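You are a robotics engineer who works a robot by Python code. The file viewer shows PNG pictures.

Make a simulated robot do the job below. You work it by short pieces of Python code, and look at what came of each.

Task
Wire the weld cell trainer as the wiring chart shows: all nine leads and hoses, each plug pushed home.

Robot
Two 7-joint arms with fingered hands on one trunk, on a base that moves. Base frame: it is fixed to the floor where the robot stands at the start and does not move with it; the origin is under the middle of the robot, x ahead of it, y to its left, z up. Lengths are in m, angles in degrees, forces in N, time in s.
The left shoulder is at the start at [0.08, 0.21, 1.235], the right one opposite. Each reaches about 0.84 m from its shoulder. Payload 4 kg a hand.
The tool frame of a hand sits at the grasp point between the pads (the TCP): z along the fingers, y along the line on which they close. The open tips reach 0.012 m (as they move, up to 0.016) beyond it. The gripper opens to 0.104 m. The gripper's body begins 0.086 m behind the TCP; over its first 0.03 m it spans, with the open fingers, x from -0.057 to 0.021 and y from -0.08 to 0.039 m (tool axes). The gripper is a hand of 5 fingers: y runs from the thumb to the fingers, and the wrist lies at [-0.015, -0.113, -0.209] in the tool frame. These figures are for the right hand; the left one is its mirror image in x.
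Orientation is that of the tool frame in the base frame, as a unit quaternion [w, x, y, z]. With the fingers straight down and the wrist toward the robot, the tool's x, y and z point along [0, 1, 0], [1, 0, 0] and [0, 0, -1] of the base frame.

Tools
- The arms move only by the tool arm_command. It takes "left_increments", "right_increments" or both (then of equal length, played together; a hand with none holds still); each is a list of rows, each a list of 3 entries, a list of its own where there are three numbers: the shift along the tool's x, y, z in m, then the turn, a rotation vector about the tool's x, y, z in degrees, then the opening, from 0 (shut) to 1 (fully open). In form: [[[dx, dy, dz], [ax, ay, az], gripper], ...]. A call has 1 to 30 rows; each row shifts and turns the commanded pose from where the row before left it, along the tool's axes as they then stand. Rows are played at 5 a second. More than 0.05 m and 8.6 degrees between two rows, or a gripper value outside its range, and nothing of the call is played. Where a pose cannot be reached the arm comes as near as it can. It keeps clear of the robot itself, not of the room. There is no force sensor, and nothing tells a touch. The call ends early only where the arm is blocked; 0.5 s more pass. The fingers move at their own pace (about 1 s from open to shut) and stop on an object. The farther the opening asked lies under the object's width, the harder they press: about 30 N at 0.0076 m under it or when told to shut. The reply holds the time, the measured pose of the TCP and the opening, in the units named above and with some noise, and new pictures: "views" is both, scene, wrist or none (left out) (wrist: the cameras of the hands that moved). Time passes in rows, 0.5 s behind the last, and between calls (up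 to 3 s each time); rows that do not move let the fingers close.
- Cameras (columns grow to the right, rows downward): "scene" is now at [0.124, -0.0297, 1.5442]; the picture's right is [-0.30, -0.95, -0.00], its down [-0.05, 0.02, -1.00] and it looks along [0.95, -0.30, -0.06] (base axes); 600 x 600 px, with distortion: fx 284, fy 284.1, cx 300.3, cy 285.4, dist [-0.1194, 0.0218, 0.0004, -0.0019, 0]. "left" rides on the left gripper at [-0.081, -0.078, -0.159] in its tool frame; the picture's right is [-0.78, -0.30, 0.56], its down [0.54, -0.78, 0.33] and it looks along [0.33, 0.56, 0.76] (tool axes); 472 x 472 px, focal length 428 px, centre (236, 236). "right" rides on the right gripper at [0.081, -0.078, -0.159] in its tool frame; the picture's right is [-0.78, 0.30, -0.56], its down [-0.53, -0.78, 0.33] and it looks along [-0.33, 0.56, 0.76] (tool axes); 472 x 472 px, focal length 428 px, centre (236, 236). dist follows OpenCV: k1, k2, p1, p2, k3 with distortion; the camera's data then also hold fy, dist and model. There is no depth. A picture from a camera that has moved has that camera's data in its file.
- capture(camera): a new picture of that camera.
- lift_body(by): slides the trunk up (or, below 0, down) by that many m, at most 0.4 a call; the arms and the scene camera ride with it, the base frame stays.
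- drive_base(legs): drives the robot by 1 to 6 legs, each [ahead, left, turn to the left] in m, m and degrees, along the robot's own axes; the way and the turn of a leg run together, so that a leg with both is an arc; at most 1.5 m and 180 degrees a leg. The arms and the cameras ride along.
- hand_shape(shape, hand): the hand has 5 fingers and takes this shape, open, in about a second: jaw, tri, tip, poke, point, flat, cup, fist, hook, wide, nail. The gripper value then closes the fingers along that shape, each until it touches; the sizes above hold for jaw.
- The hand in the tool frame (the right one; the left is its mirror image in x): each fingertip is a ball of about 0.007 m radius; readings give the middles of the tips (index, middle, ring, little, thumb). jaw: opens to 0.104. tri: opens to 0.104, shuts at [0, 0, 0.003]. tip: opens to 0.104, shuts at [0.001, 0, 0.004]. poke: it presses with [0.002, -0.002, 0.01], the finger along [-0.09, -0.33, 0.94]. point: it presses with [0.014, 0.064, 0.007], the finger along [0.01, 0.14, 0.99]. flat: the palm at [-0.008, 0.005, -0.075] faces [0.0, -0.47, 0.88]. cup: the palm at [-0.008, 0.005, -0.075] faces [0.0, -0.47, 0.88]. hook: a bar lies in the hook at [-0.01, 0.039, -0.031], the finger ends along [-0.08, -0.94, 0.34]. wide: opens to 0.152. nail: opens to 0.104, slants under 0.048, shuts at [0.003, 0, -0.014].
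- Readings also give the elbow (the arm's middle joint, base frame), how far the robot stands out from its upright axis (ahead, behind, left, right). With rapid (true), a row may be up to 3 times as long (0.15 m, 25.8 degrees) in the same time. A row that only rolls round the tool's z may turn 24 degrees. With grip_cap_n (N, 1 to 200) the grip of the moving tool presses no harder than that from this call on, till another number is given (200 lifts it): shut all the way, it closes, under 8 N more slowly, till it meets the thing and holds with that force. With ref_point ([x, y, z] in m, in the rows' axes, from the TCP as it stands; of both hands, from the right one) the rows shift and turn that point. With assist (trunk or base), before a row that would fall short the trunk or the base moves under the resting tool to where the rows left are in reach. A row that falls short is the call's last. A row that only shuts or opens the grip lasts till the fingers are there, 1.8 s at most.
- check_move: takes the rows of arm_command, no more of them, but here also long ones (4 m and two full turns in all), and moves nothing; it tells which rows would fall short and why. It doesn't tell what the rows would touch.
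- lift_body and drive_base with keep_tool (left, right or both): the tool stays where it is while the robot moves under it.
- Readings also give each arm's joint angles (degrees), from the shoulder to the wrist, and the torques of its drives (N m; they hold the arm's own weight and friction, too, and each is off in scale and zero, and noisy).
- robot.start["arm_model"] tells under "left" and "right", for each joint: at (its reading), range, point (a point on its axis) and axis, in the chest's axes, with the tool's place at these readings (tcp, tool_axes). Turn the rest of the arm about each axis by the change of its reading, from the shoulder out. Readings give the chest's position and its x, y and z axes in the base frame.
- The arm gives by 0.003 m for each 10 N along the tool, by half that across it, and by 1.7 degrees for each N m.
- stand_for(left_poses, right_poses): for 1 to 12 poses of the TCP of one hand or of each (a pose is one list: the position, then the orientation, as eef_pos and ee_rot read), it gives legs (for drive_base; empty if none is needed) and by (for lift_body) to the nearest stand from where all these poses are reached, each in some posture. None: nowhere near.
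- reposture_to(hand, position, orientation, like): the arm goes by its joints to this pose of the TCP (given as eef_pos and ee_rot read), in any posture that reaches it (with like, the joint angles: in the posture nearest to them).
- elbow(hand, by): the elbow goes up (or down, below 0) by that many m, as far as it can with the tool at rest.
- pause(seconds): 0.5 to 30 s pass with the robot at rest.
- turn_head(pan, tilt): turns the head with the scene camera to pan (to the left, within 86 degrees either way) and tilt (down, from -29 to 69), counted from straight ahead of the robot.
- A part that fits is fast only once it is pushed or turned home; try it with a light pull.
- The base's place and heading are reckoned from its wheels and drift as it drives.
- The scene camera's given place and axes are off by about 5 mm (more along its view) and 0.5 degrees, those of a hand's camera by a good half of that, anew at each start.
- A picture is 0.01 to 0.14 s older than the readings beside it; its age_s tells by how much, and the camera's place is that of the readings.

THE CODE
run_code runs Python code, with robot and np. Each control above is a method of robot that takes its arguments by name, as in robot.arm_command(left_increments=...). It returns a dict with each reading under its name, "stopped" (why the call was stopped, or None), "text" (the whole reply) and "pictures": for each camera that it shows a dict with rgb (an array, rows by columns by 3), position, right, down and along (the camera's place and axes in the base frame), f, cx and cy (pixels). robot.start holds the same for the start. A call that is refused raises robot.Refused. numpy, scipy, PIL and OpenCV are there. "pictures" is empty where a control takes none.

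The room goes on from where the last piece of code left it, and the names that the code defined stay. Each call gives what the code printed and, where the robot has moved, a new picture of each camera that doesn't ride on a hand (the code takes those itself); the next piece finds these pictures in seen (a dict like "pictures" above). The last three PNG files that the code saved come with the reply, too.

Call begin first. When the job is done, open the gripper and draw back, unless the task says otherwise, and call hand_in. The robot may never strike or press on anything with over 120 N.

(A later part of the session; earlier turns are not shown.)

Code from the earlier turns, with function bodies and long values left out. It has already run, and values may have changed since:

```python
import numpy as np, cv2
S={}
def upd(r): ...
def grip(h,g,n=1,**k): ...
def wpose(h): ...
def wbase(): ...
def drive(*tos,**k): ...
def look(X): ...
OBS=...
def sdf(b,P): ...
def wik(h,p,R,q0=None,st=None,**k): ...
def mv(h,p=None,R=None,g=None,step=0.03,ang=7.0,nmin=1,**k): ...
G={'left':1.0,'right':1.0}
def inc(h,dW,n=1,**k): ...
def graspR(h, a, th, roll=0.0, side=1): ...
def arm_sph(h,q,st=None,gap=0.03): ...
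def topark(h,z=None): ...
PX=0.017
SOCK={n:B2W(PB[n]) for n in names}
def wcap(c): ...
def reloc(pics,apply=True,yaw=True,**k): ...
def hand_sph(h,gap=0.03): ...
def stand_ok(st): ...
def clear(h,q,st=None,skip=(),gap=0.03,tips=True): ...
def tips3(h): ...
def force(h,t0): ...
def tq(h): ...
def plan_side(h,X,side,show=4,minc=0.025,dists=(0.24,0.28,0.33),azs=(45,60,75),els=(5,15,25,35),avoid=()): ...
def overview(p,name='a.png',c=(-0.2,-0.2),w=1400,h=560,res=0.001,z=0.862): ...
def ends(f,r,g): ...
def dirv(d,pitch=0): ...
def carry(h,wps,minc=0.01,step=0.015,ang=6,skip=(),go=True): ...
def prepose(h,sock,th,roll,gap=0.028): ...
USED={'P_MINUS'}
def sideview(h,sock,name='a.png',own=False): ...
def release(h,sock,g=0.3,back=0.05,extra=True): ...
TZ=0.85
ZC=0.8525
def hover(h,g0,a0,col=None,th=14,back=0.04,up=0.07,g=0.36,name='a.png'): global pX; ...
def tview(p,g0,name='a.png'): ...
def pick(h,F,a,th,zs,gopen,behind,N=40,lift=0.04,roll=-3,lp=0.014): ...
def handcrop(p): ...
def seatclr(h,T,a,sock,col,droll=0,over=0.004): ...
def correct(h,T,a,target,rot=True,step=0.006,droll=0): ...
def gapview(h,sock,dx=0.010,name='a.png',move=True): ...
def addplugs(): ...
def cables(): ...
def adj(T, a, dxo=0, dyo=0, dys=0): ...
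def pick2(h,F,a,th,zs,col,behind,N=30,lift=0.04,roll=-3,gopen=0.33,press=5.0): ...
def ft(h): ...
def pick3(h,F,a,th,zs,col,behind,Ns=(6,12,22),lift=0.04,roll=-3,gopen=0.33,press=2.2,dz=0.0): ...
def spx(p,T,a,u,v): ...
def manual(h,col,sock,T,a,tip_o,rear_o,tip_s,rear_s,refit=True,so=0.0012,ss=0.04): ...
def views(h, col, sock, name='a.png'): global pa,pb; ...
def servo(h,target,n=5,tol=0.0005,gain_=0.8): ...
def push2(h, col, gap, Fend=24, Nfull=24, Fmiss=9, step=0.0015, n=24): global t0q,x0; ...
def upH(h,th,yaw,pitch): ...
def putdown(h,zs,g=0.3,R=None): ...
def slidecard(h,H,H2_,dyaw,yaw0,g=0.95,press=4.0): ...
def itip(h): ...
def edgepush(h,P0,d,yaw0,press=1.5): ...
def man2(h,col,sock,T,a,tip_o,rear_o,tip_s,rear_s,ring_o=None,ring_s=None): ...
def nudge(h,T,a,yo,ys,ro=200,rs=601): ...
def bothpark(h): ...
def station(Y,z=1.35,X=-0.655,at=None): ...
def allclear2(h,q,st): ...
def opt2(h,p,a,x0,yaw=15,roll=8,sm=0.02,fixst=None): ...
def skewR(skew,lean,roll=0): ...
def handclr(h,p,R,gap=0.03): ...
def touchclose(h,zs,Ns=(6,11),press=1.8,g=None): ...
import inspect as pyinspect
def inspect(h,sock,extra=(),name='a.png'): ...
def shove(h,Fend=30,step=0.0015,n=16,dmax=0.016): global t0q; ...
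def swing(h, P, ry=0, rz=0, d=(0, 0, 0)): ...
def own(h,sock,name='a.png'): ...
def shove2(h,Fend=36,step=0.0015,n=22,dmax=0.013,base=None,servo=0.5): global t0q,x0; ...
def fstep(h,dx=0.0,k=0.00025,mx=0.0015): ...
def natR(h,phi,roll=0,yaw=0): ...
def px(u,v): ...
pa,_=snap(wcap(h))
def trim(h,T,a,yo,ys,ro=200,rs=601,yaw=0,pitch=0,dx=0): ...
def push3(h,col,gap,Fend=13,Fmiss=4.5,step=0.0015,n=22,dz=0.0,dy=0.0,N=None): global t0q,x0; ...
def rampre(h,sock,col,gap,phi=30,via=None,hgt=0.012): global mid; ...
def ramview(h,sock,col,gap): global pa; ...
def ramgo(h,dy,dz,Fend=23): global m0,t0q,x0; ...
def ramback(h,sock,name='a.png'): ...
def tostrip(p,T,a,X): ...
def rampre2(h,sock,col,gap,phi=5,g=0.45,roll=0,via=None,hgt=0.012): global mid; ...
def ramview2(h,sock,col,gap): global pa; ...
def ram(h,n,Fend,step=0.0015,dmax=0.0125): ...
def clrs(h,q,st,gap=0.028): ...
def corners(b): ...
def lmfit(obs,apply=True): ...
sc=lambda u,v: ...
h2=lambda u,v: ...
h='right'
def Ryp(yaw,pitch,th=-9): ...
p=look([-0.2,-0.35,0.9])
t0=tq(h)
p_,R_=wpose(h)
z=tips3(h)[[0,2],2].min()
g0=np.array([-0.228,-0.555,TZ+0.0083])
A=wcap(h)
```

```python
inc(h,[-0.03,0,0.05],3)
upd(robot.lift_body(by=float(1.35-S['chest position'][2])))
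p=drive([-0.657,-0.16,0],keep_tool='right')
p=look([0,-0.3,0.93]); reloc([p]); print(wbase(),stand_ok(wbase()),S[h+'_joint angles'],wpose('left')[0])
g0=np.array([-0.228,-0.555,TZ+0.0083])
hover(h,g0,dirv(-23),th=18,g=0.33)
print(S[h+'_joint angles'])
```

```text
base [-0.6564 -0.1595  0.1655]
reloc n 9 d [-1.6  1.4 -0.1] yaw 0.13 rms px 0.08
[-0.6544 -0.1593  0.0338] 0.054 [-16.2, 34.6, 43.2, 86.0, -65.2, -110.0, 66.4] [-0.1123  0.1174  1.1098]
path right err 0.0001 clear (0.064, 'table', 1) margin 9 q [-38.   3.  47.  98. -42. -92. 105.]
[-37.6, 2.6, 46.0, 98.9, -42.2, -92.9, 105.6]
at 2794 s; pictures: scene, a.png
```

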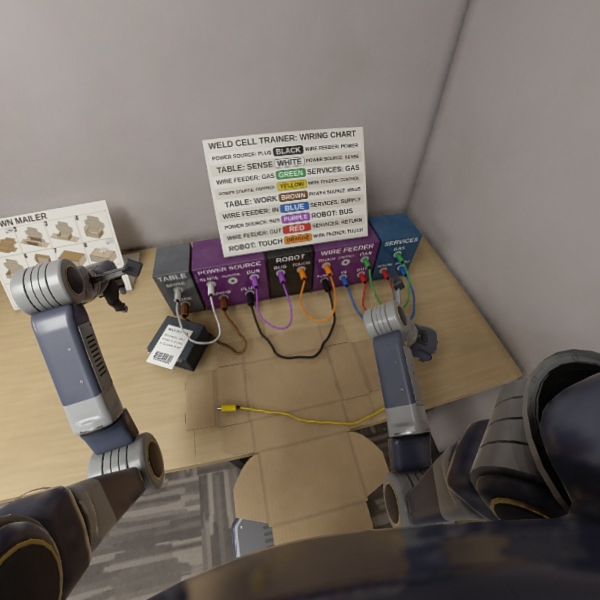

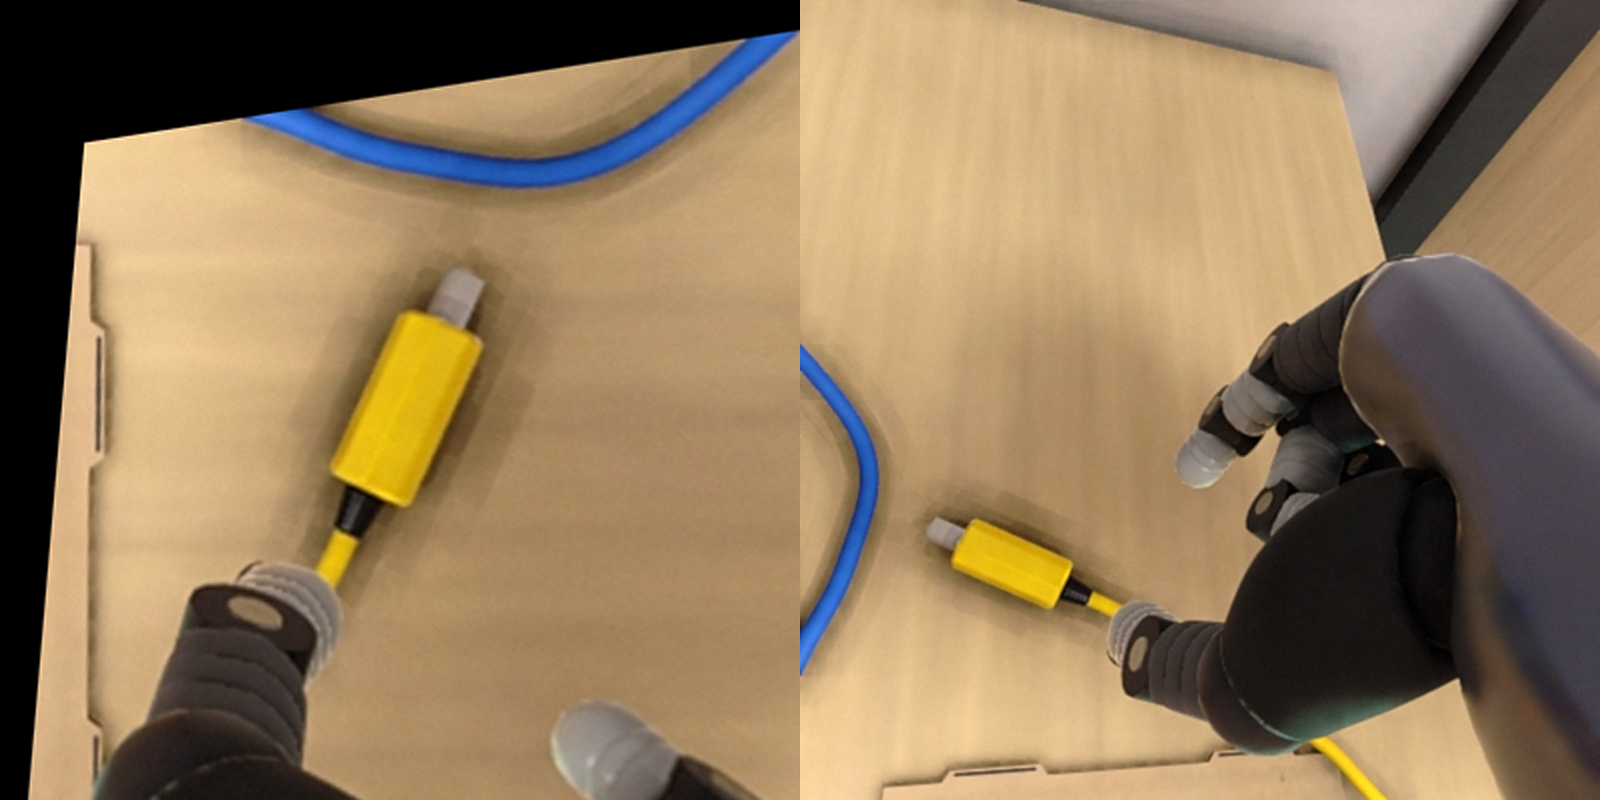

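```python
F_,a_=ends((445,323),(368,490),g0)
pick3(h,F_,a_,18,TZ,'yellow',0.02,Ns=(6,11),press=1.8,roll=-1,gopen=0.3)
```

```text
front [-0.2127 -0.5641  0.8583] len 0.0368 dir -24.8
path right err 0.0 clear (0.14, 'pl_F_GAS', 21) margin 25 q [-32.  12.  48.  85. -49. -84. 106.]
0.8636|-0.6 0.8631|-0.7 0.8611|0.9 0.8595|-0.8 0.8590|-0.7 0.8589|-2.2 tips [0.8589 0.9046 0.8602]
6 0.0112 [[1.6, 11.1, 3.9], [-7.8, -3.5, -56.8], [1.7, -15.1, 2.6]] [0.8602 0.9148 0.861 ] [-0.2 -0.6 -3.2]
11 0.0097 [[2.2, 10.9, 3.6], [-8.2, -2.8, -58.4], [1.3, -15.6, 2.4]] [0.8605 0.9161 0.861 ] [-0.3 -0.5 -2.8]
lifted 0.0101 [[1.4, 11.0, 4.1], [-8.5, -2.8, -56.7], [1.3, -15.6, 2.4]]
at 2806 s; pictures: scene, a.png
```

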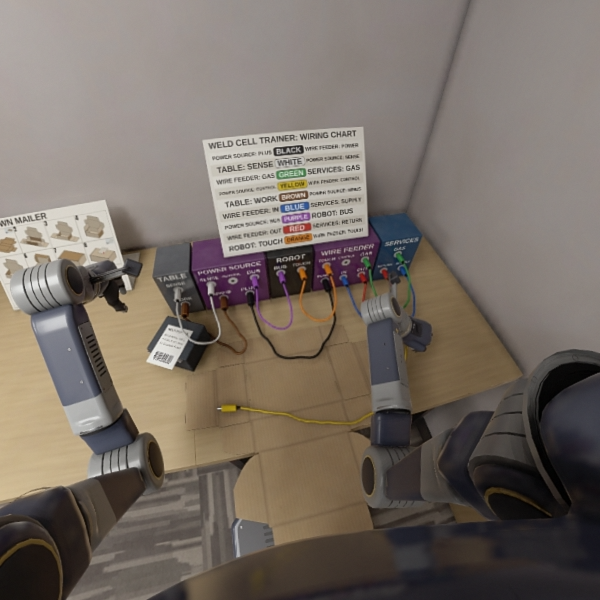

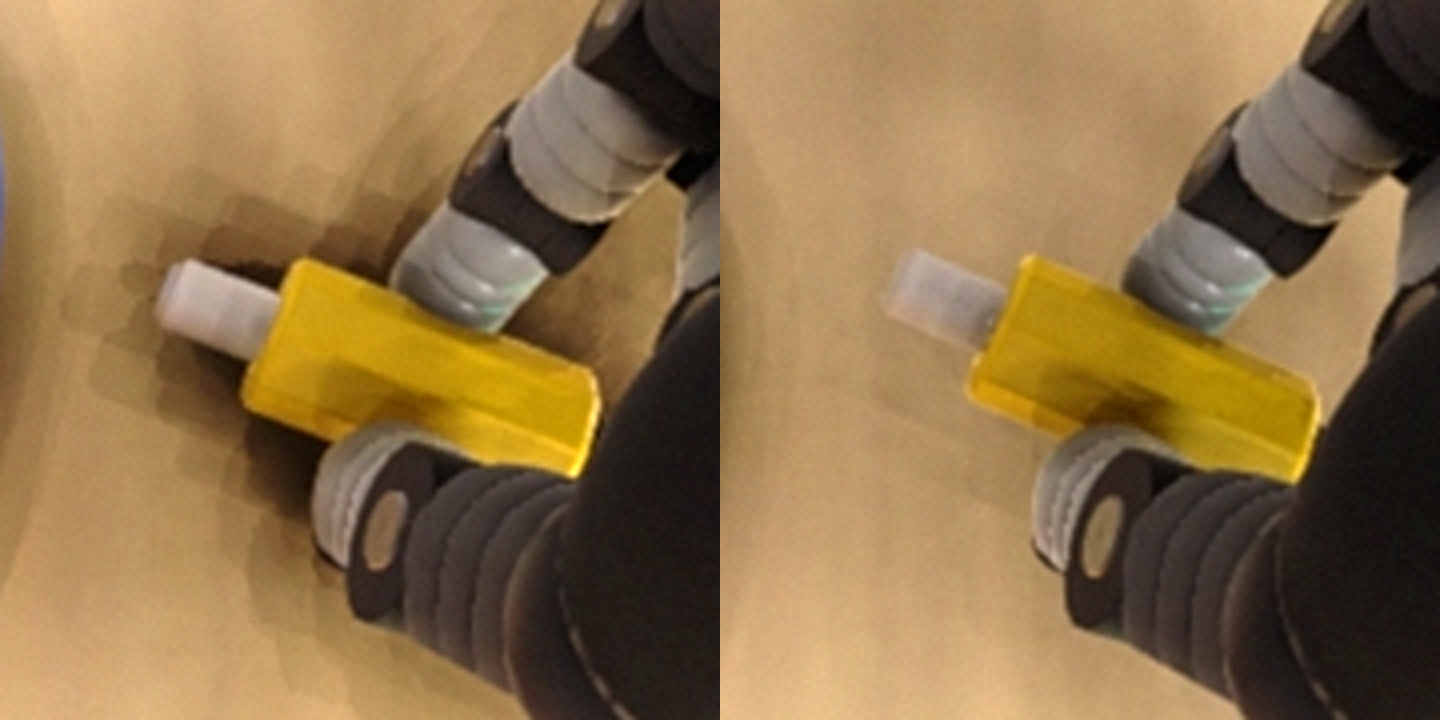

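```python
col='yellow'; sock='F_CTRL'; print(SOCK[sock],USED)
addplugs()
pi_,Ri=prepose(h,sock,20,13,gap=0.035)
p0,R0=wpose(h)
carry(h,[(np.array([-0.22,-0.51,0.97]),graspR(h,dirv(-15),14,3)),(pi_+[-0.08,0,0.025],graspR(h,dirv(-5),16,10)),(pi_,Ri)],skip=('table','card'),step=0.008,ang=3)
sv=plan_side('left',SOCK[sock]-[0.03,0,0],1,avoid=cables(),els=(16,22),azs=(52,60),minc=0.03)
```

```text
[ 0.017  -0.4502  0.968 ] {'T_WORK', 'R_TOUCH', 'R_BUS', 'F_GAS', 'F_POWER', 'S_SUPPLY', 'S_GAS', 'P_SENSE', 'P_PLUS', 'F_IN', 'F_OUT', 'S_RETURN', 'P_BUS', 'T_SENSE', 'F_TOUCH', 'P_MINUS'}
path right err 0.0 clear (0.006, 'pl_F_GAS', 3) margin 20 q [-21.  39.  40.  70. -44. -78.  82.]
Traceback (most recent call last):
  File "code397", line 5, in <module>
    carry(h,[(np.array([-0.22,-0.51,0.97]),graspR(h,dirv(-15),14,3)),(pi_+[-0.08,0,0.025],graspR(h,dirv(-5),16,10)),(pi_,Ri)],skip=('table','card'),step=0.008,ang=3)
    ~~~~~^^^^^^^^^^^^^^^^^^^^^^^^^^^^^^^^^^^^^^^^^^^^^^^^^^^^^^^^^^^^^^^^^^^^^^^^^^^^^^^^^^^^^^^^^^^^^^^^^^^^^^^^^^^^^^^^^^^^^^^^^^^^^^^^^^^^^^^^^^^^^^^^^^^^^^^^^^^^
  File "code86", line 4, in carry
    if e>0.002 or w[0]<minc: raise RuntimeError('path not ok')
                             ^^^^^^^^^^^^^^^^^^^^^^^^^^^^^^^^^
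RuntimeError: path not ok
at 2806 s; pictures: none, as the robot has not moved
```

```python
print(hand_sph(h).round(3)[:8] if True else '')
for roll in(-10,-5,0,5,10,15):
    for gap in(0.035,-0.015):
        pi_,Ri=prepose(h,sock,20,roll,gap=gap); q,e=wik(h,pi_,Ri,[-21,39,40,70,-44,-78,82]); P,r=arm_sph(h,q,None,0.015)
        print(roll,gap,round(e,4),q.round(0),{k:(round(float((sdf(OBS[k],P)-r)[3:].min()),3),int((sdf(OBS[k],P)-r)[3:].argmin())+3) for k in('chart','trainer','pl_F_GAS','pl_F_TOUCH')})
```

```text
[[ 0.009  0.022  0.004  0.008]
 [-0.009  0.022  0.004  0.008]
 [ 0.    -0.022  0.003  0.008]
 [ 0.009  0.034 -0.02   0.01 ]
 [-0.009  0.034 -0.02   0.01 ]
 [ 0.    -0.032 -0.022  0.011]
 [ 0.009  0.037 -0.045  0.011]
 [-0.01   0.037 -0.045  0.011]]
-10 0.035 0.0 [-26.  36.  31.  63. -65. -76.  98.] {'chart': (0.09, 21), 'trainer': (0.056, 3), 'pl_F_GAS': (0.026, 3), 'pl_F_TOUCH': (0.018, 5)}
-10 -0.015 0.0001 [-20.  46.  29.  47. -69. -72. 103.] {'chart': (0.043, 6), 'trainer': (0.006, 3), 'pl_F_GAS': (0.022, 4), 'pl_F_TOUCH': (0.014, 5)}
-5 0.035 0.0 [-25.  36.  33.  66. -60. -76.  94.] {'chart': (0.092, 6), 'trainer': (0.056, 3), 'pl_F_GAS': (0.023, 3), 'pl_F_TOUCH': (0.021, 5)}
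-5 -0.015 0.0001 [-19.  46.  31.  49. -64. -72.  99.] {'chart': (0.044, 6), 'trainer': (0.006, 3), 'pl_F_GAS': (0.019, 4), 'pl_F_TOUCH': (0.017, 5)}
0 0.035 0.0 [-24.  37.  35.  67. -55. -76.  91.] {'chart': (0.092, 6), 'trainer': (0.056, 3), 'pl_F_GAS': (0.02, 3), 'pl_F_TOUCH': (0.023, 5)}
0 -0.015 0.0 [-18.  46.  33.  51. -60. -72.  95.] {'chart': (0.045, 6), 'trainer': (0.006, 3), 'pl_F_GAS': (0.017, 4), 'pl_F_TOUCH': (0.02, 5)}
5 0.035 0.0001 [-23.  38.  37.  69. -51. -77.  87.] {'chart': (0.093, 6), 'trainer': (0.056, 3), 'pl_F_GAS': (0.017, 3), 'pl_F_TOUCH': (0.025, 5)}
5 -0.015 0.0 [-17.  47.  35.  53. -55. -72.  92.] {'chart': (0.046, 8), 'trainer': (0.006, 3), 'pl_F_GAS': (0.015, 4), 'pl_F_TOUCH': (0.022, 5)}
10 0.035 0.0 [-22.  39.  39.  70. -46. -77.  84.] {'chart': (0.094, 6), 'trainer': (0.056, 3), 'pl_F_GAS': (0.014, 3), 'pl_F_TOUCH': (0.028, 5)}
10 -0.015 0.0 [-16.  48.  37.  54. -51. -73.  88.] {'chart': (0.045, 8), 'trainer': (0.006, 3), 'pl_F_GAS': (0.013, 4), 'pl_F_TOUCH': (0.025, 5)}
15 0.035 0.0 [-21.  40.  41.  70. -42. -78.  81.] {'chart': (0.094, 8), 'trainer': (0.056, 3), 'pl_F_GAS': (0.012, 3), 'pl_F_TOUCH': (0.031, 5)}
15 -0.015 0.0 [-15.  49.  39.  54. -46. -73.  85.] {'chart': (0.044, 8), 'trainer': (0.006, 3), 'pl_F_GAS': (0.011, 3), 'pl_F_TOUCH': (0.028, 5)}
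at 2806 s; pictures: none, as the robot has not moved
```

```python
pi_,Ri=prepose(h,sock,20,3,gap=0.035)
carry(h,[(np.array([-0.22,-0.51,0.97]),graspR(h,dirv(-15),14,0)),(pi_+[-0.08,0.0,0.025],graspR(h,dirv(-5),16,2)),(pi_,Ri)],skip=('table','card'),step=0.008,ang=3)
sv=plan_side('left',SOCK[sock]-[0.03,0,0],1,avoid=cables(),els=(16,22),azs=(52,60),minc=0.03)
```

```text
path right err 0.0 clear (0.012, 'pl_F_GAS', 3) margin 20 q [-24.  37.  37.  68. -53. -76.  88.]
end err [ 0.8  0.8 -0. ] 0.6 width 0.0101 [-24.8, 37.4, 37.1, 68.9, -53.5, -76.7, 89.0]
at 2814 s; pictures: scene
```

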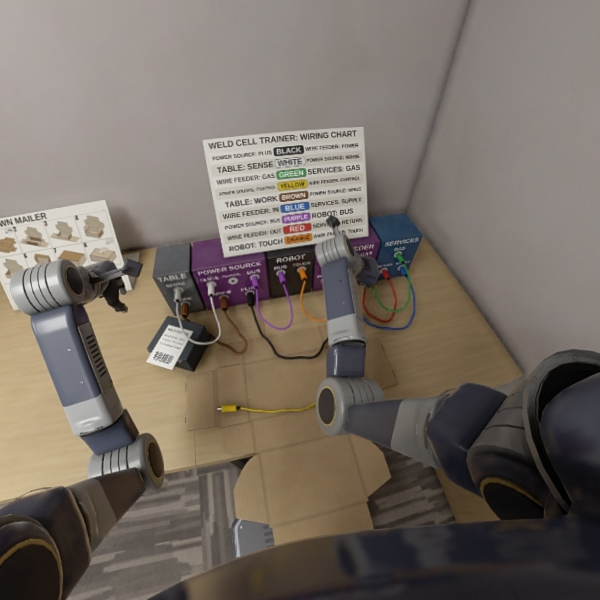

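```python
sv=plan_side('left',SOCK[sock]-[0.03,0,0],1,avoid=cables(),dists=(0.24,0.28,0.33,0.38),els=(5,12,18),azs=(45,52,60,68),minc=0.028,show=6)
```

```text
4.45 (0.33, 60, 5, -180) [-65.  21.  43.  70.  68. -33. 129.] (0.03, 'other', 1)
4.8 (0.33, 45, 5, 80) [ 10.  33. -67.  67.  49.   1. -63.] (0.029, 'pl_R_BUS', 2)
4.81 (0.33, 60, 5, 100) [  -1.   34.  -38.   58.  102.  -31. -150.] (0.029, 'other', 15)
5.03 (0.38, 60, 5, 100) [   4.   26.  -31.   69.   89.  -39. -144.] (0.047, 'pl_R_BUS', 2)
5.06 (0.38, 60, 12, 80) [   1.   32.  -27.   66.   79.  -44. -113.] (0.044, 'pl_R_BUS', 2)
5.07 (0.38, 60, 5, -180) [-64.  10.  38.  80.  71. -32. 135.] (0.05, 'other', 10)
at 2814 s; pictures: none, as the robot has not moved
```

```python
mv('left',sv[4][4],sv[4][5],g=0.3,step=0.025,ang=6); print(clear('left',S['left_joint angles']))
T,a=views(h,col,sock)
```

```text
(0.045, 'pl_R_BUS', 2)
snap right ['F_CTRL', 'F_GAS'] 0 [ 1.4 -1.  -0.1] [-0.   -0.01  0.03] res px 0.14
snap left ['R_BUS', 'F_TOUCH', 'F_CTRL', 'F_IN'] 0 [ 1.1 -1.6  1. ] [ 0.01 -0.    0.04] res px 0.08
pred tip-socket [-34.5   0.2   0.3]
at 2818 s; pictures: scene, a.png
```

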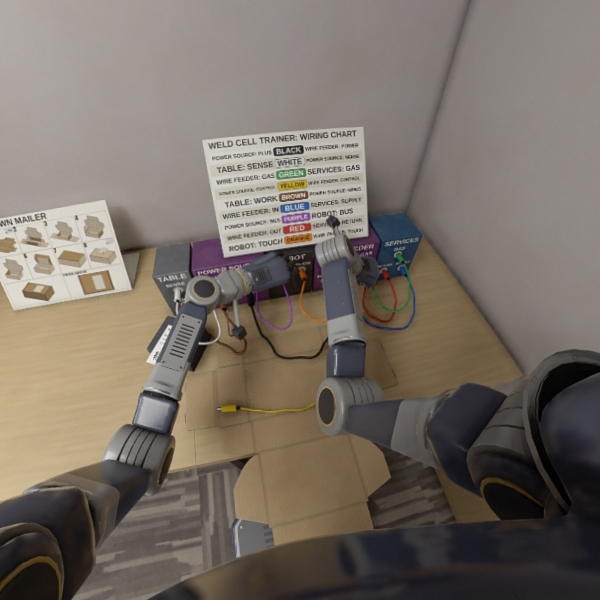

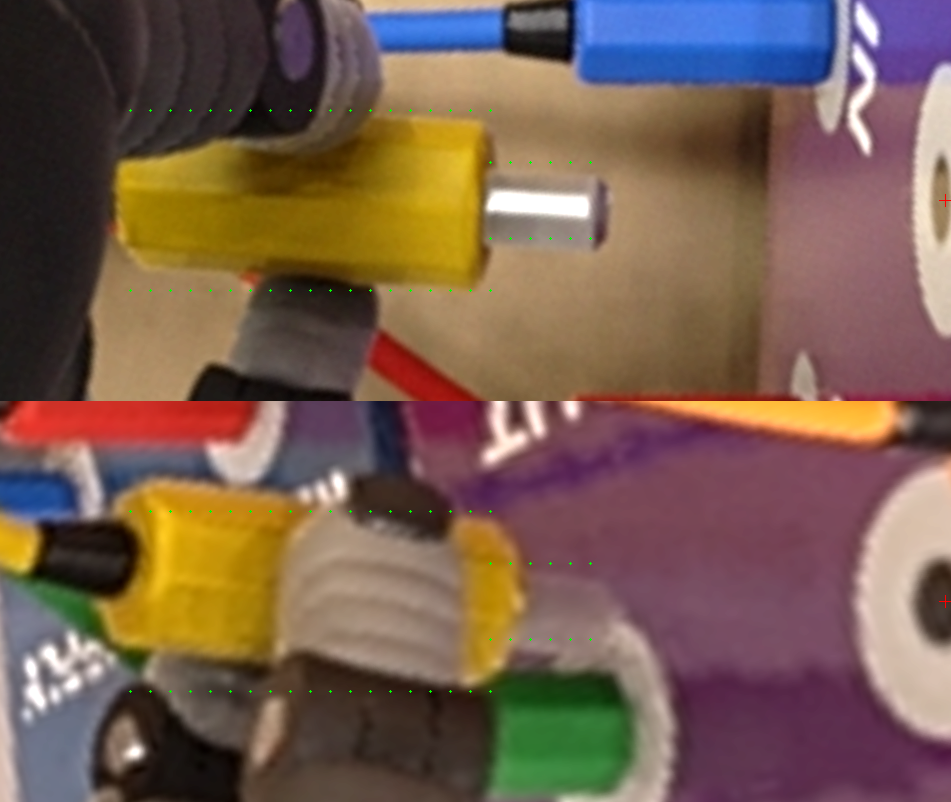

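```python
T,a=man2(h,col,sock,T,a,(602,213),(125,182),(603,614),(135,561))
seatclr(h,T,a,sock,col)
```

```text
len 0.048 res px 0.5 1.7 tip-socket [-34.1  -0.8   1.2] yaw,pitch [-2.4  5.6]
droll 0 err 0.0 [-16.  50.  35.  48. -58. -75.  88.] {'chart': (0.04, 6), 'trainer': (0.003, 3), 'table': (0.128, 4)} (0.009, 'pl_F_GAS', 4)
at 2818 s; pictures: none, as the robot has not moved
```

```python
correct(h,T,a,SOCK[sock]-[0.012,0,0],droll=-2)
T,a=views(h,col,sock)
```

```text
snap right NONE
snap left ['R_BUS', 'F_TOUCH', 'F_CTRL', 'F_IN'] 0 [ 1.1 -1.5  1.1] [ 0.01 -0.    0.04] res px 0.09
pred tip-socket [-11.2  -1.1  -1.4]
at 2819 s; pictures: scene, a.png
```

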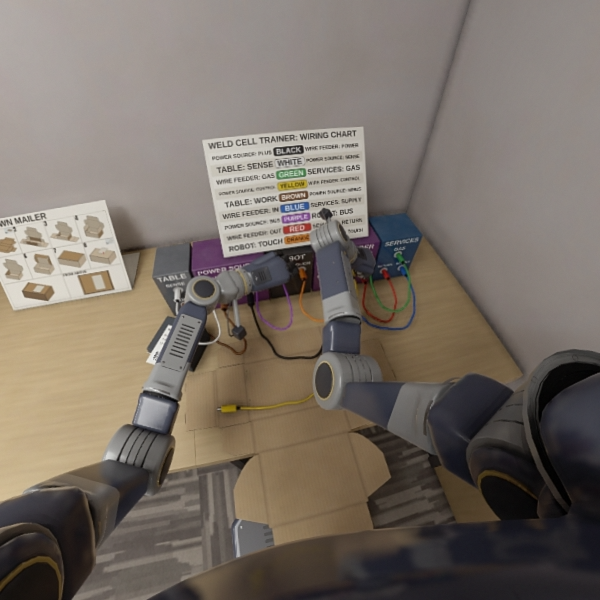

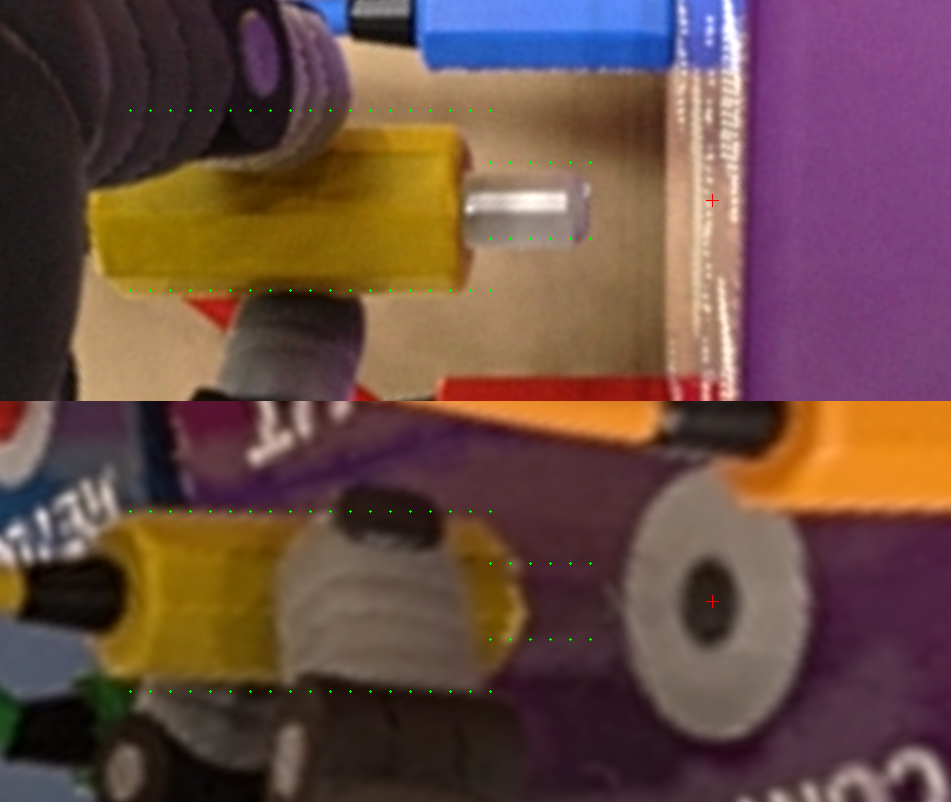

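```python
c,r,t=tostrip(pa,T,a,np.array([PX-0.015,(-0.4502-0.5123)/2,0.8998])); ro=200+(223-r)/t; print(c,r,t,ro)
c,r,t=tostrip(pa,T,a,np.array([PX-0.015,-0.4502,0.8998])); print(c,r,t)
c,r,t=tostrip(pa,T,a,np.array([PX-0.015,-0.5123,0.8998])); print(c,r,t)
```

```text
578.8 227.2 0.71 194.08450704225353
576.9 12.7 0.75
580.6 423.8 0.69
at 2819 s; pictures: none, as the robot has not moved
```

```python
inc(h,[0.009,0.0002,0.0],3)
T,a=views(h,col,sock)
```

```text
snap right NONE
snap left ['R_BUS', 'F_CTRL', 'F_IN'] 0 [ 0.9 -1.4  1. ] [-0.01 -0.03  0.02] res px 0.12
pred tip-socket [-2.1 -0.1 -0.5]
at 2820 s; pictures: scene, a.png
```

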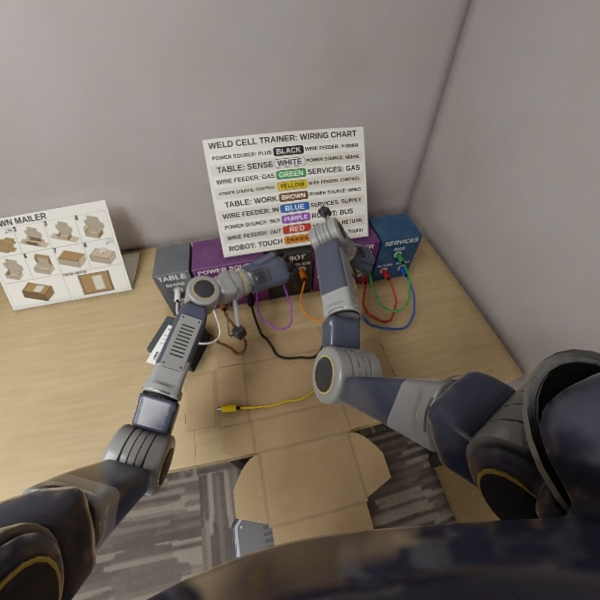

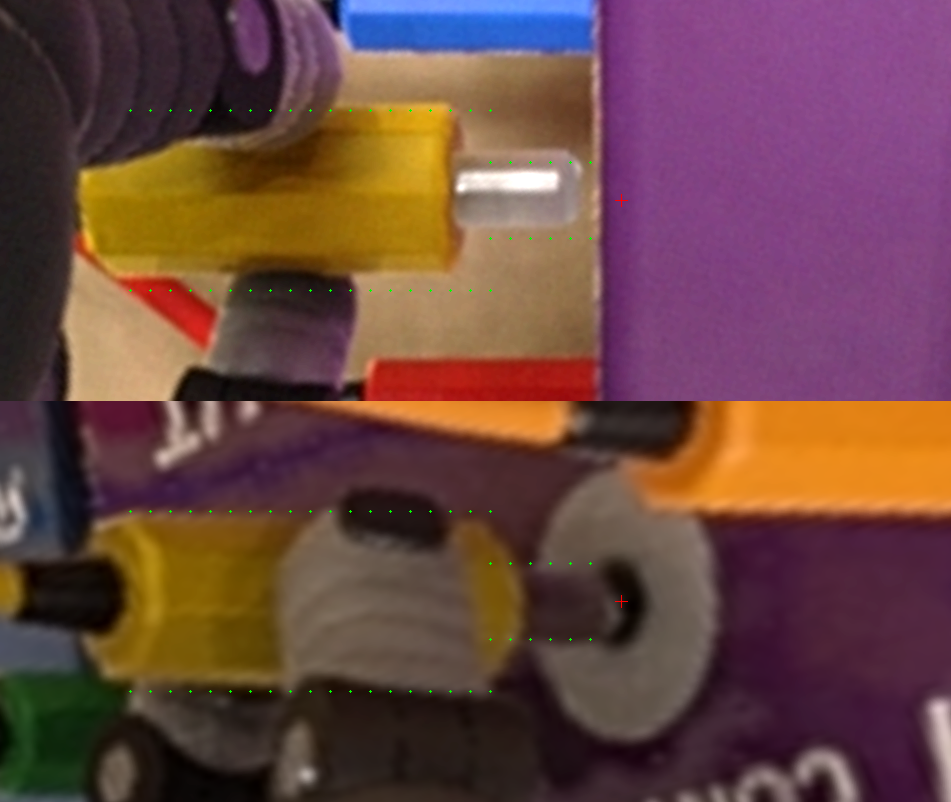

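```python
ok=push3(h,col,0.003,Fend=16,N=20,dz=-0.0004,dy=0.0001)
sideview(h,sock) if 'sock' in pyinspect.signature(sideview).parameters and len(pyinspect.signature(sideview).parameters)<=3 else None
```

```text
-2:-2.7|0,-0,0  0:-0.8|0,-0,-0  2:0.5|1,0,-0  3:2.1|2,0,0  5:2.4|4,1,0  6:4.6|4,1,0  8:5.0|5,1,0  9:5.8|8,1,-0  10:7.1|10,1,-0  GRIP  12:8.1|8,-0,0  13:8.7|11,-1,-1  15:9.0|12,-1,-1  16:12.6|10,-1,-1  18:13.0|13,-1,-1  20:12.6|15,-2,-1  21:12.9|17,-1,-2
[[1.6, 9.6, 4.3], [-8.1, -3.2, -58.5], [0.1, -14.5, 2.9]]
at 2829 s; pictures: scene
```

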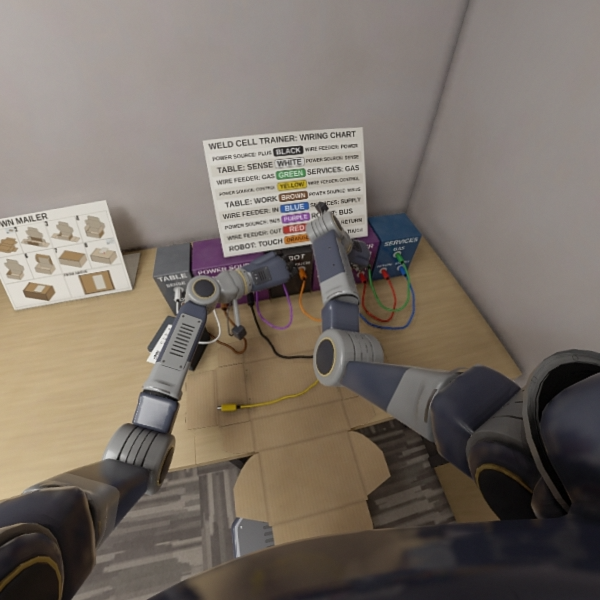

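```python
sideview(h,sock,'b.png')
release(h,sock,g=0.26,back=0.02)
```

```text
d [12.9  1.5  0.7] F [10.   0.1 -1.8] plug dir [ 0.  -0.7] thumb [-0.0016, -0.0139, 0.0028]
  d [12.2  1.4  0.7] F [ 4.6  0.1 -1.5] plug dir [ 0.  -0.4] thumb [-0.0016, -0.0139, 0.0028]
  d [11.9  1.4  0.7] F [ 2.1  0.5 -0.7] plug dir [ 0.2 -0.4] thumb [-0.0001, -0.0145, 0.0033]
snap right NONE
at 2834 s; pictures: scene, b.png, a.png
```

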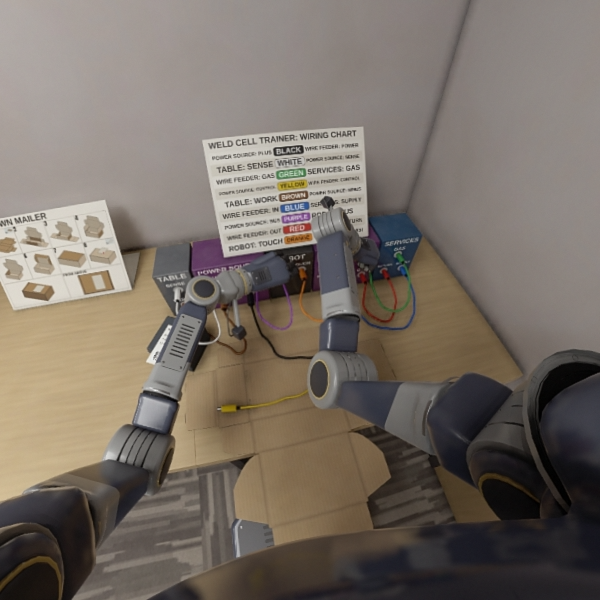

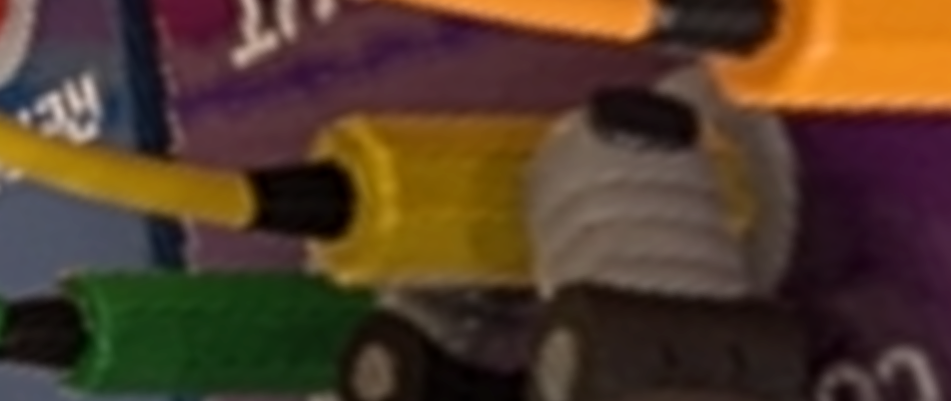

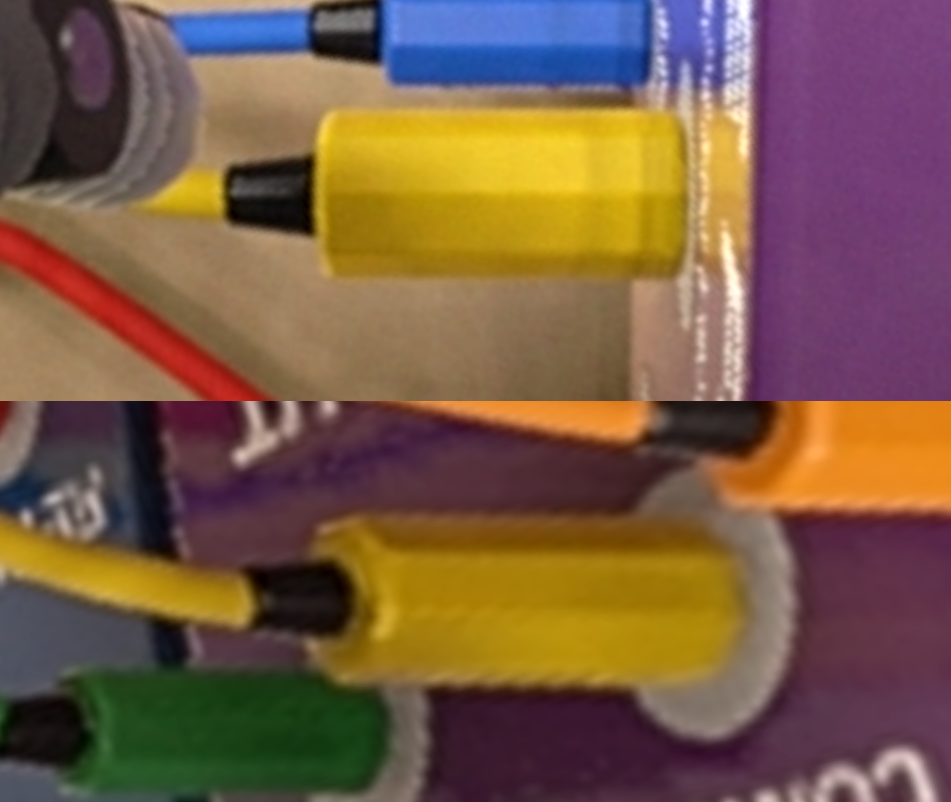

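```python
addplugs(); bothpark(h)
p=station(0.15,1.35,-0.70,at=(-0.22,-0.15))
```

```text
path left err 0.0 clear (0.094, 'other', 13) margin 23 q [ 15.  30.  -6. 105.   2. -92.   2.]
path right err 0.0 clear (0.077, 'trainer', 0) margin 24 q [-15.  34.  32. 105. -11. -91. -14.]
right [8.3, 29.7, 1.6, 105.8, -1.1, -92.4, -0.5] [-0.1139 -0.4331  1.109 ]
base [-0.715   0.1488  0.6338]
base [-0.6995  0.1435 -0.2662]
reloc n 5 d [ 2.5 -0.9 -0.2] yaw 0.21 rms px 0.1
base [-0.7003  0.147  -0.4782] 0.072
at 2852 s; pictures: scene, a.png
```

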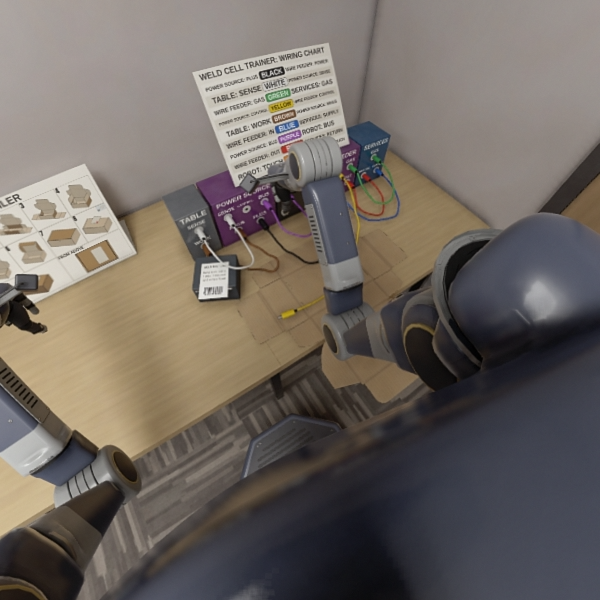

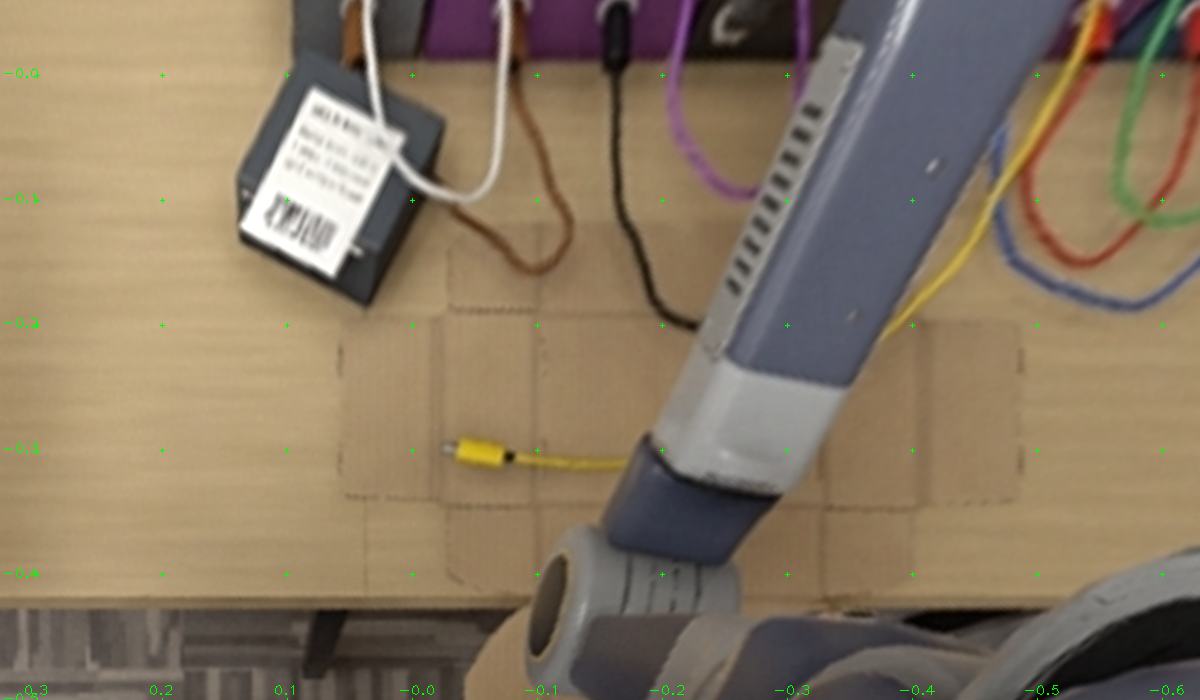

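```python
g0=np.array([-0.302,-0.054,ZC+0.0083])
hover(h,g0,dirv(82),th=18,g=0.33)
print(S[h+'_joint angles'])
```

```text
path right err 0.0 clear (0.067, 'table', 1) margin 24 q [ 14. -12.  10. 111.  28. -67. -13.]
[14.0, -12.4, 10.1, 110.8, 28.2, -66.6, -13.4]
at 2854 s; pictures: scene, a.png
```

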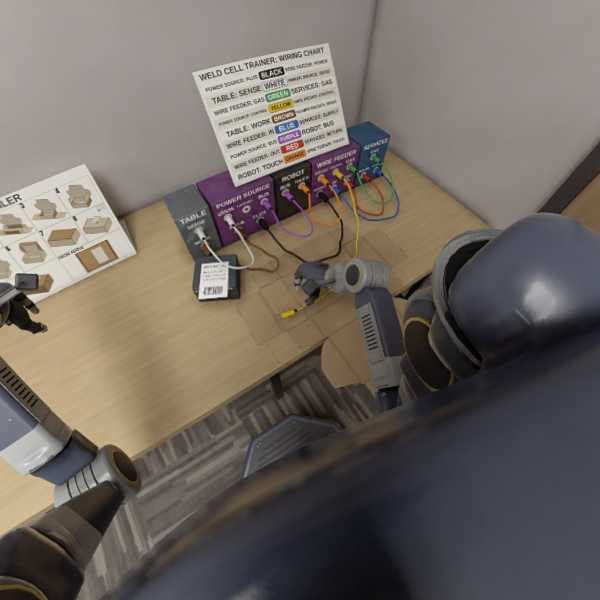

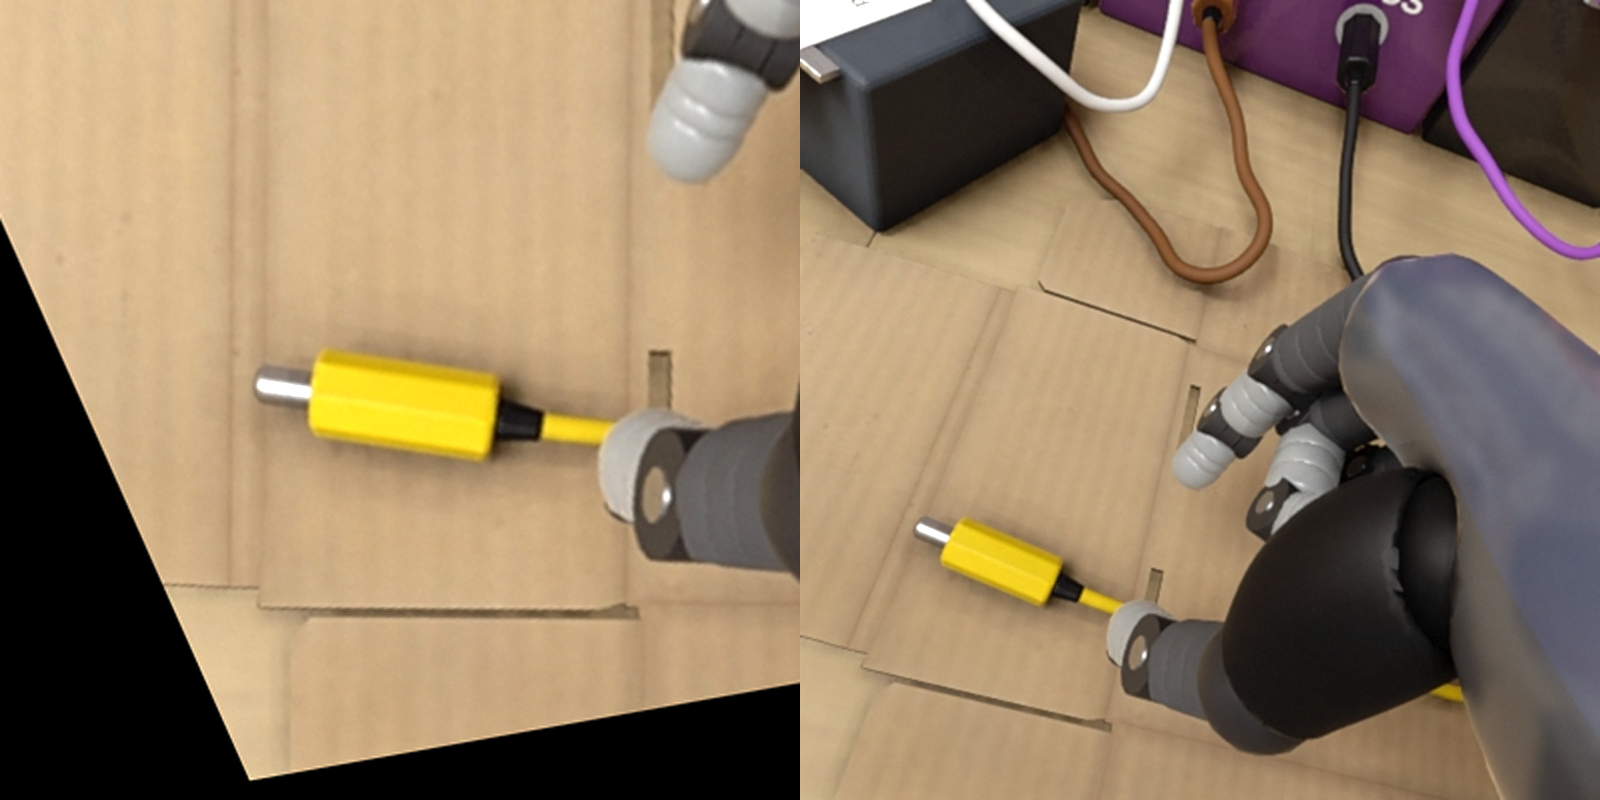

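```python
F_,a_=ends((313,392),(496,418),g0)
pick3(h,F_,a_,19,ZC,'yellow',0.02,Ns=(6,11),press=1.8,roll=-1,gopen=0.3)
```

```text
front [-0.3005 -0.0367  0.8608] len 0.037 dir 81.9
path right err 0.0 clear (0.117, 'blk', 3) margin 38 q [ 11. -15.   5. 106.  26. -56.  -9.]
0.8686|0.1 0.8667|0.2 0.8663|0.1 0.8660|0.2 0.8649|0.7 0.8632|-0.1 0.8632|0.4 0.8621|-1.0 0.8619|-5.5 tips [0.8619 0.9061 0.8619]
6 0.0081 [[1.8, 10.4, 4.1], [-8.5, -2.6, -57.0], [1.3, -15.4, 3.2]] [0.863  0.9171 0.8632] [ 2.7  0.3 -4.7]
11 0.0082 [[0.6, 10.8, 4.2], [-8.2, -1.5, -58.0], [1.0, -15.4, 3.3]] [0.8624 0.9181 0.863 ] [ 2.2  0.2 -4.1]
lifted 0.0083 [[1.5, 10.8, 4.0], [-8.2, -1.5, -58.0], [-0.2, -14.3, 4.6]]
at 2866 s; pictures: scene, a.png
```

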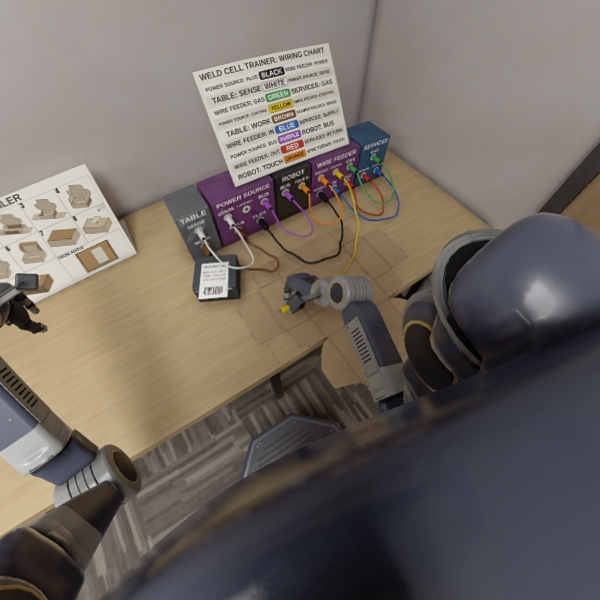

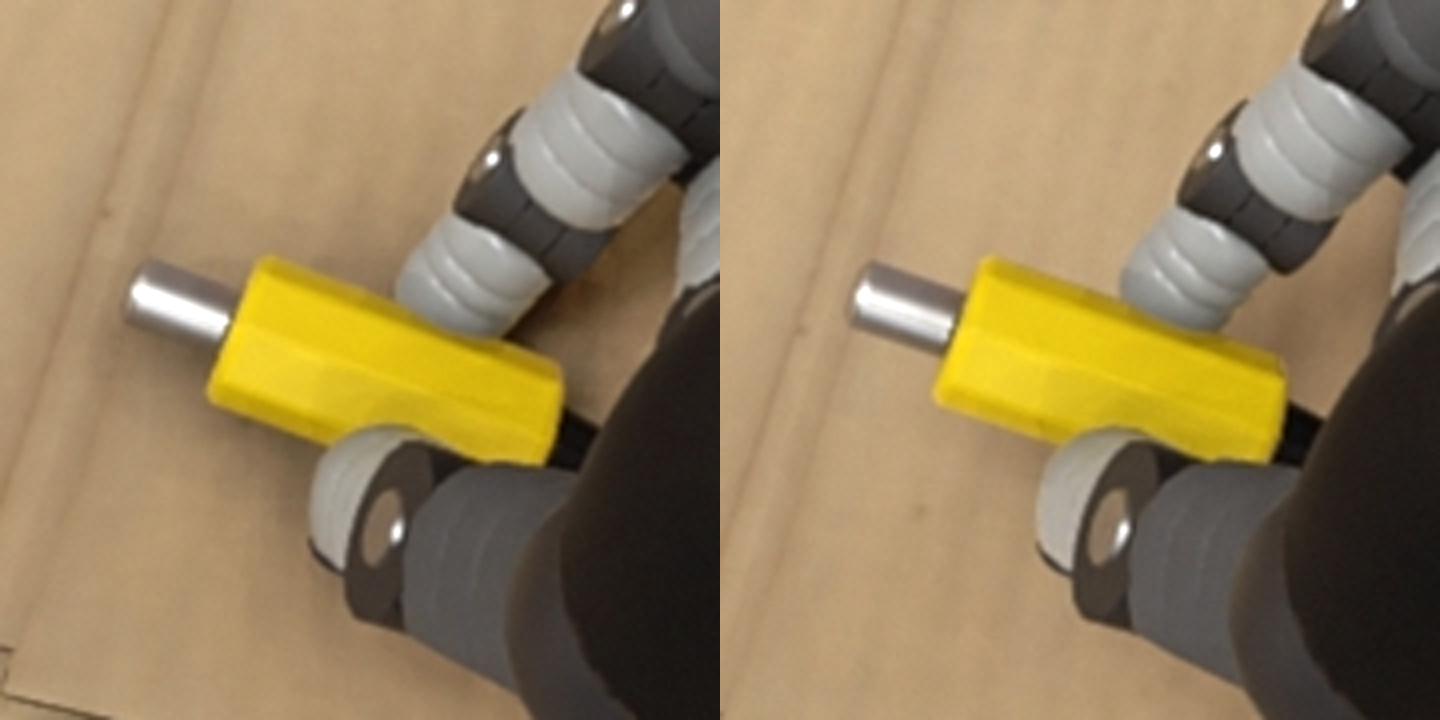

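```python
sock='P_CTRL'; print(SOCK[sock])
carry(h,[(np.array([-0.27,-0.09,0.96]),graspR(h,dirv(55),15,0))],skip=('table','card'),step=0.008,ang=3)
p=drive([-0.657,0.19,0],keep_tool='right')
p=look([0,-0.15,0.93]); reloc([p]); print(wbase(),stand_ok(wbase()),S[h+'_joint angles'],wpose('left')[0])
pi_,Ri=prepose(h,sock,17,3,gap=0.035)
carry(h,[(np.array([-0.20,-0.11,0.99]),graspR(h,dirv(25),14,0)),(pi_+[-0.06,0.0,0.02],graspR(h,dirv(5),15,2)),(pi_,Ri)],skip=('table','card'),step=0.008,ang=3)
sv=plan_side('left',SOCK[sock]-[0.03,0,0],1,avoid=cables(),dists=(0.28,0.33,0.38),els=(12,18),azs=(45,52,60,68),minc=0.03,show=6)
```

```text
[ 0.017  -0.1088  0.968 ]
path right err 0.0001 clear (0.12, 'blk', 3) margin 33 q [ 12.  -8.  -7. 114.  -7. -68.  34.]
end err [ 1.1  0.1 -1.4] 0.2 width 0.0098 [12.0, -8.5, -6.5, 114.7, -7.8, -67.0, 34.1]
base [-0.6585  0.193  -0.0782]
reloc n 10 d [ 0.   0.8 -0.3] yaw 0.07 rms px 0.1
[-0.6579  0.193  -0.1487] 0.048 [16.8, -16.0, 2.7, 120.0, 3.1, -64.3, 20.4] [-0.1162  0.4711  1.1073]
path right err 0.0 clear (0.013, 'pl_P_BUS', 3) margin 21 q [  3.  37.  -8.  64. -30. -88.  98.]
end err [-1.6  0.6 -0.6] 0.3 width 0.0092 [2.4, 35.9, -7.1, 66.1, -31.3, -88.5, 97.2]
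5.08 (0.38, 60, 12, 80) [   2.   35.  -32.   63.   83.  -41. -113.] (0.052, 'trainer', 2)
5.08 (0.38, 60, 12, 60) [  -1.   35.  -24.   56.   88.  -44. -105.] (0.04, 'pl_T_SENSE', 0)
5.1 (0.38, 60, 12, 100) [   6.   34.  -41.   70.   76.  -36. -121.] (0.033, 'other', 12)
5.17 (0.38, 60, 18, 40) [ -4.  37. -19.  54.  79. -47. -79.] (0.039, 'pl_T_SENSE', 0)
5.17 (0.38, 60, 18, 60) [ -2.  38. -25.  59.  75. -46. -89.] (0.041, 'trainer', 1)
5.18 (0.38, 60, 18, 80) [  0.  39. -33.  65.  71. -44. -98.] (0.04, 'other', 13)
at 2879 s; pictures: scene
```

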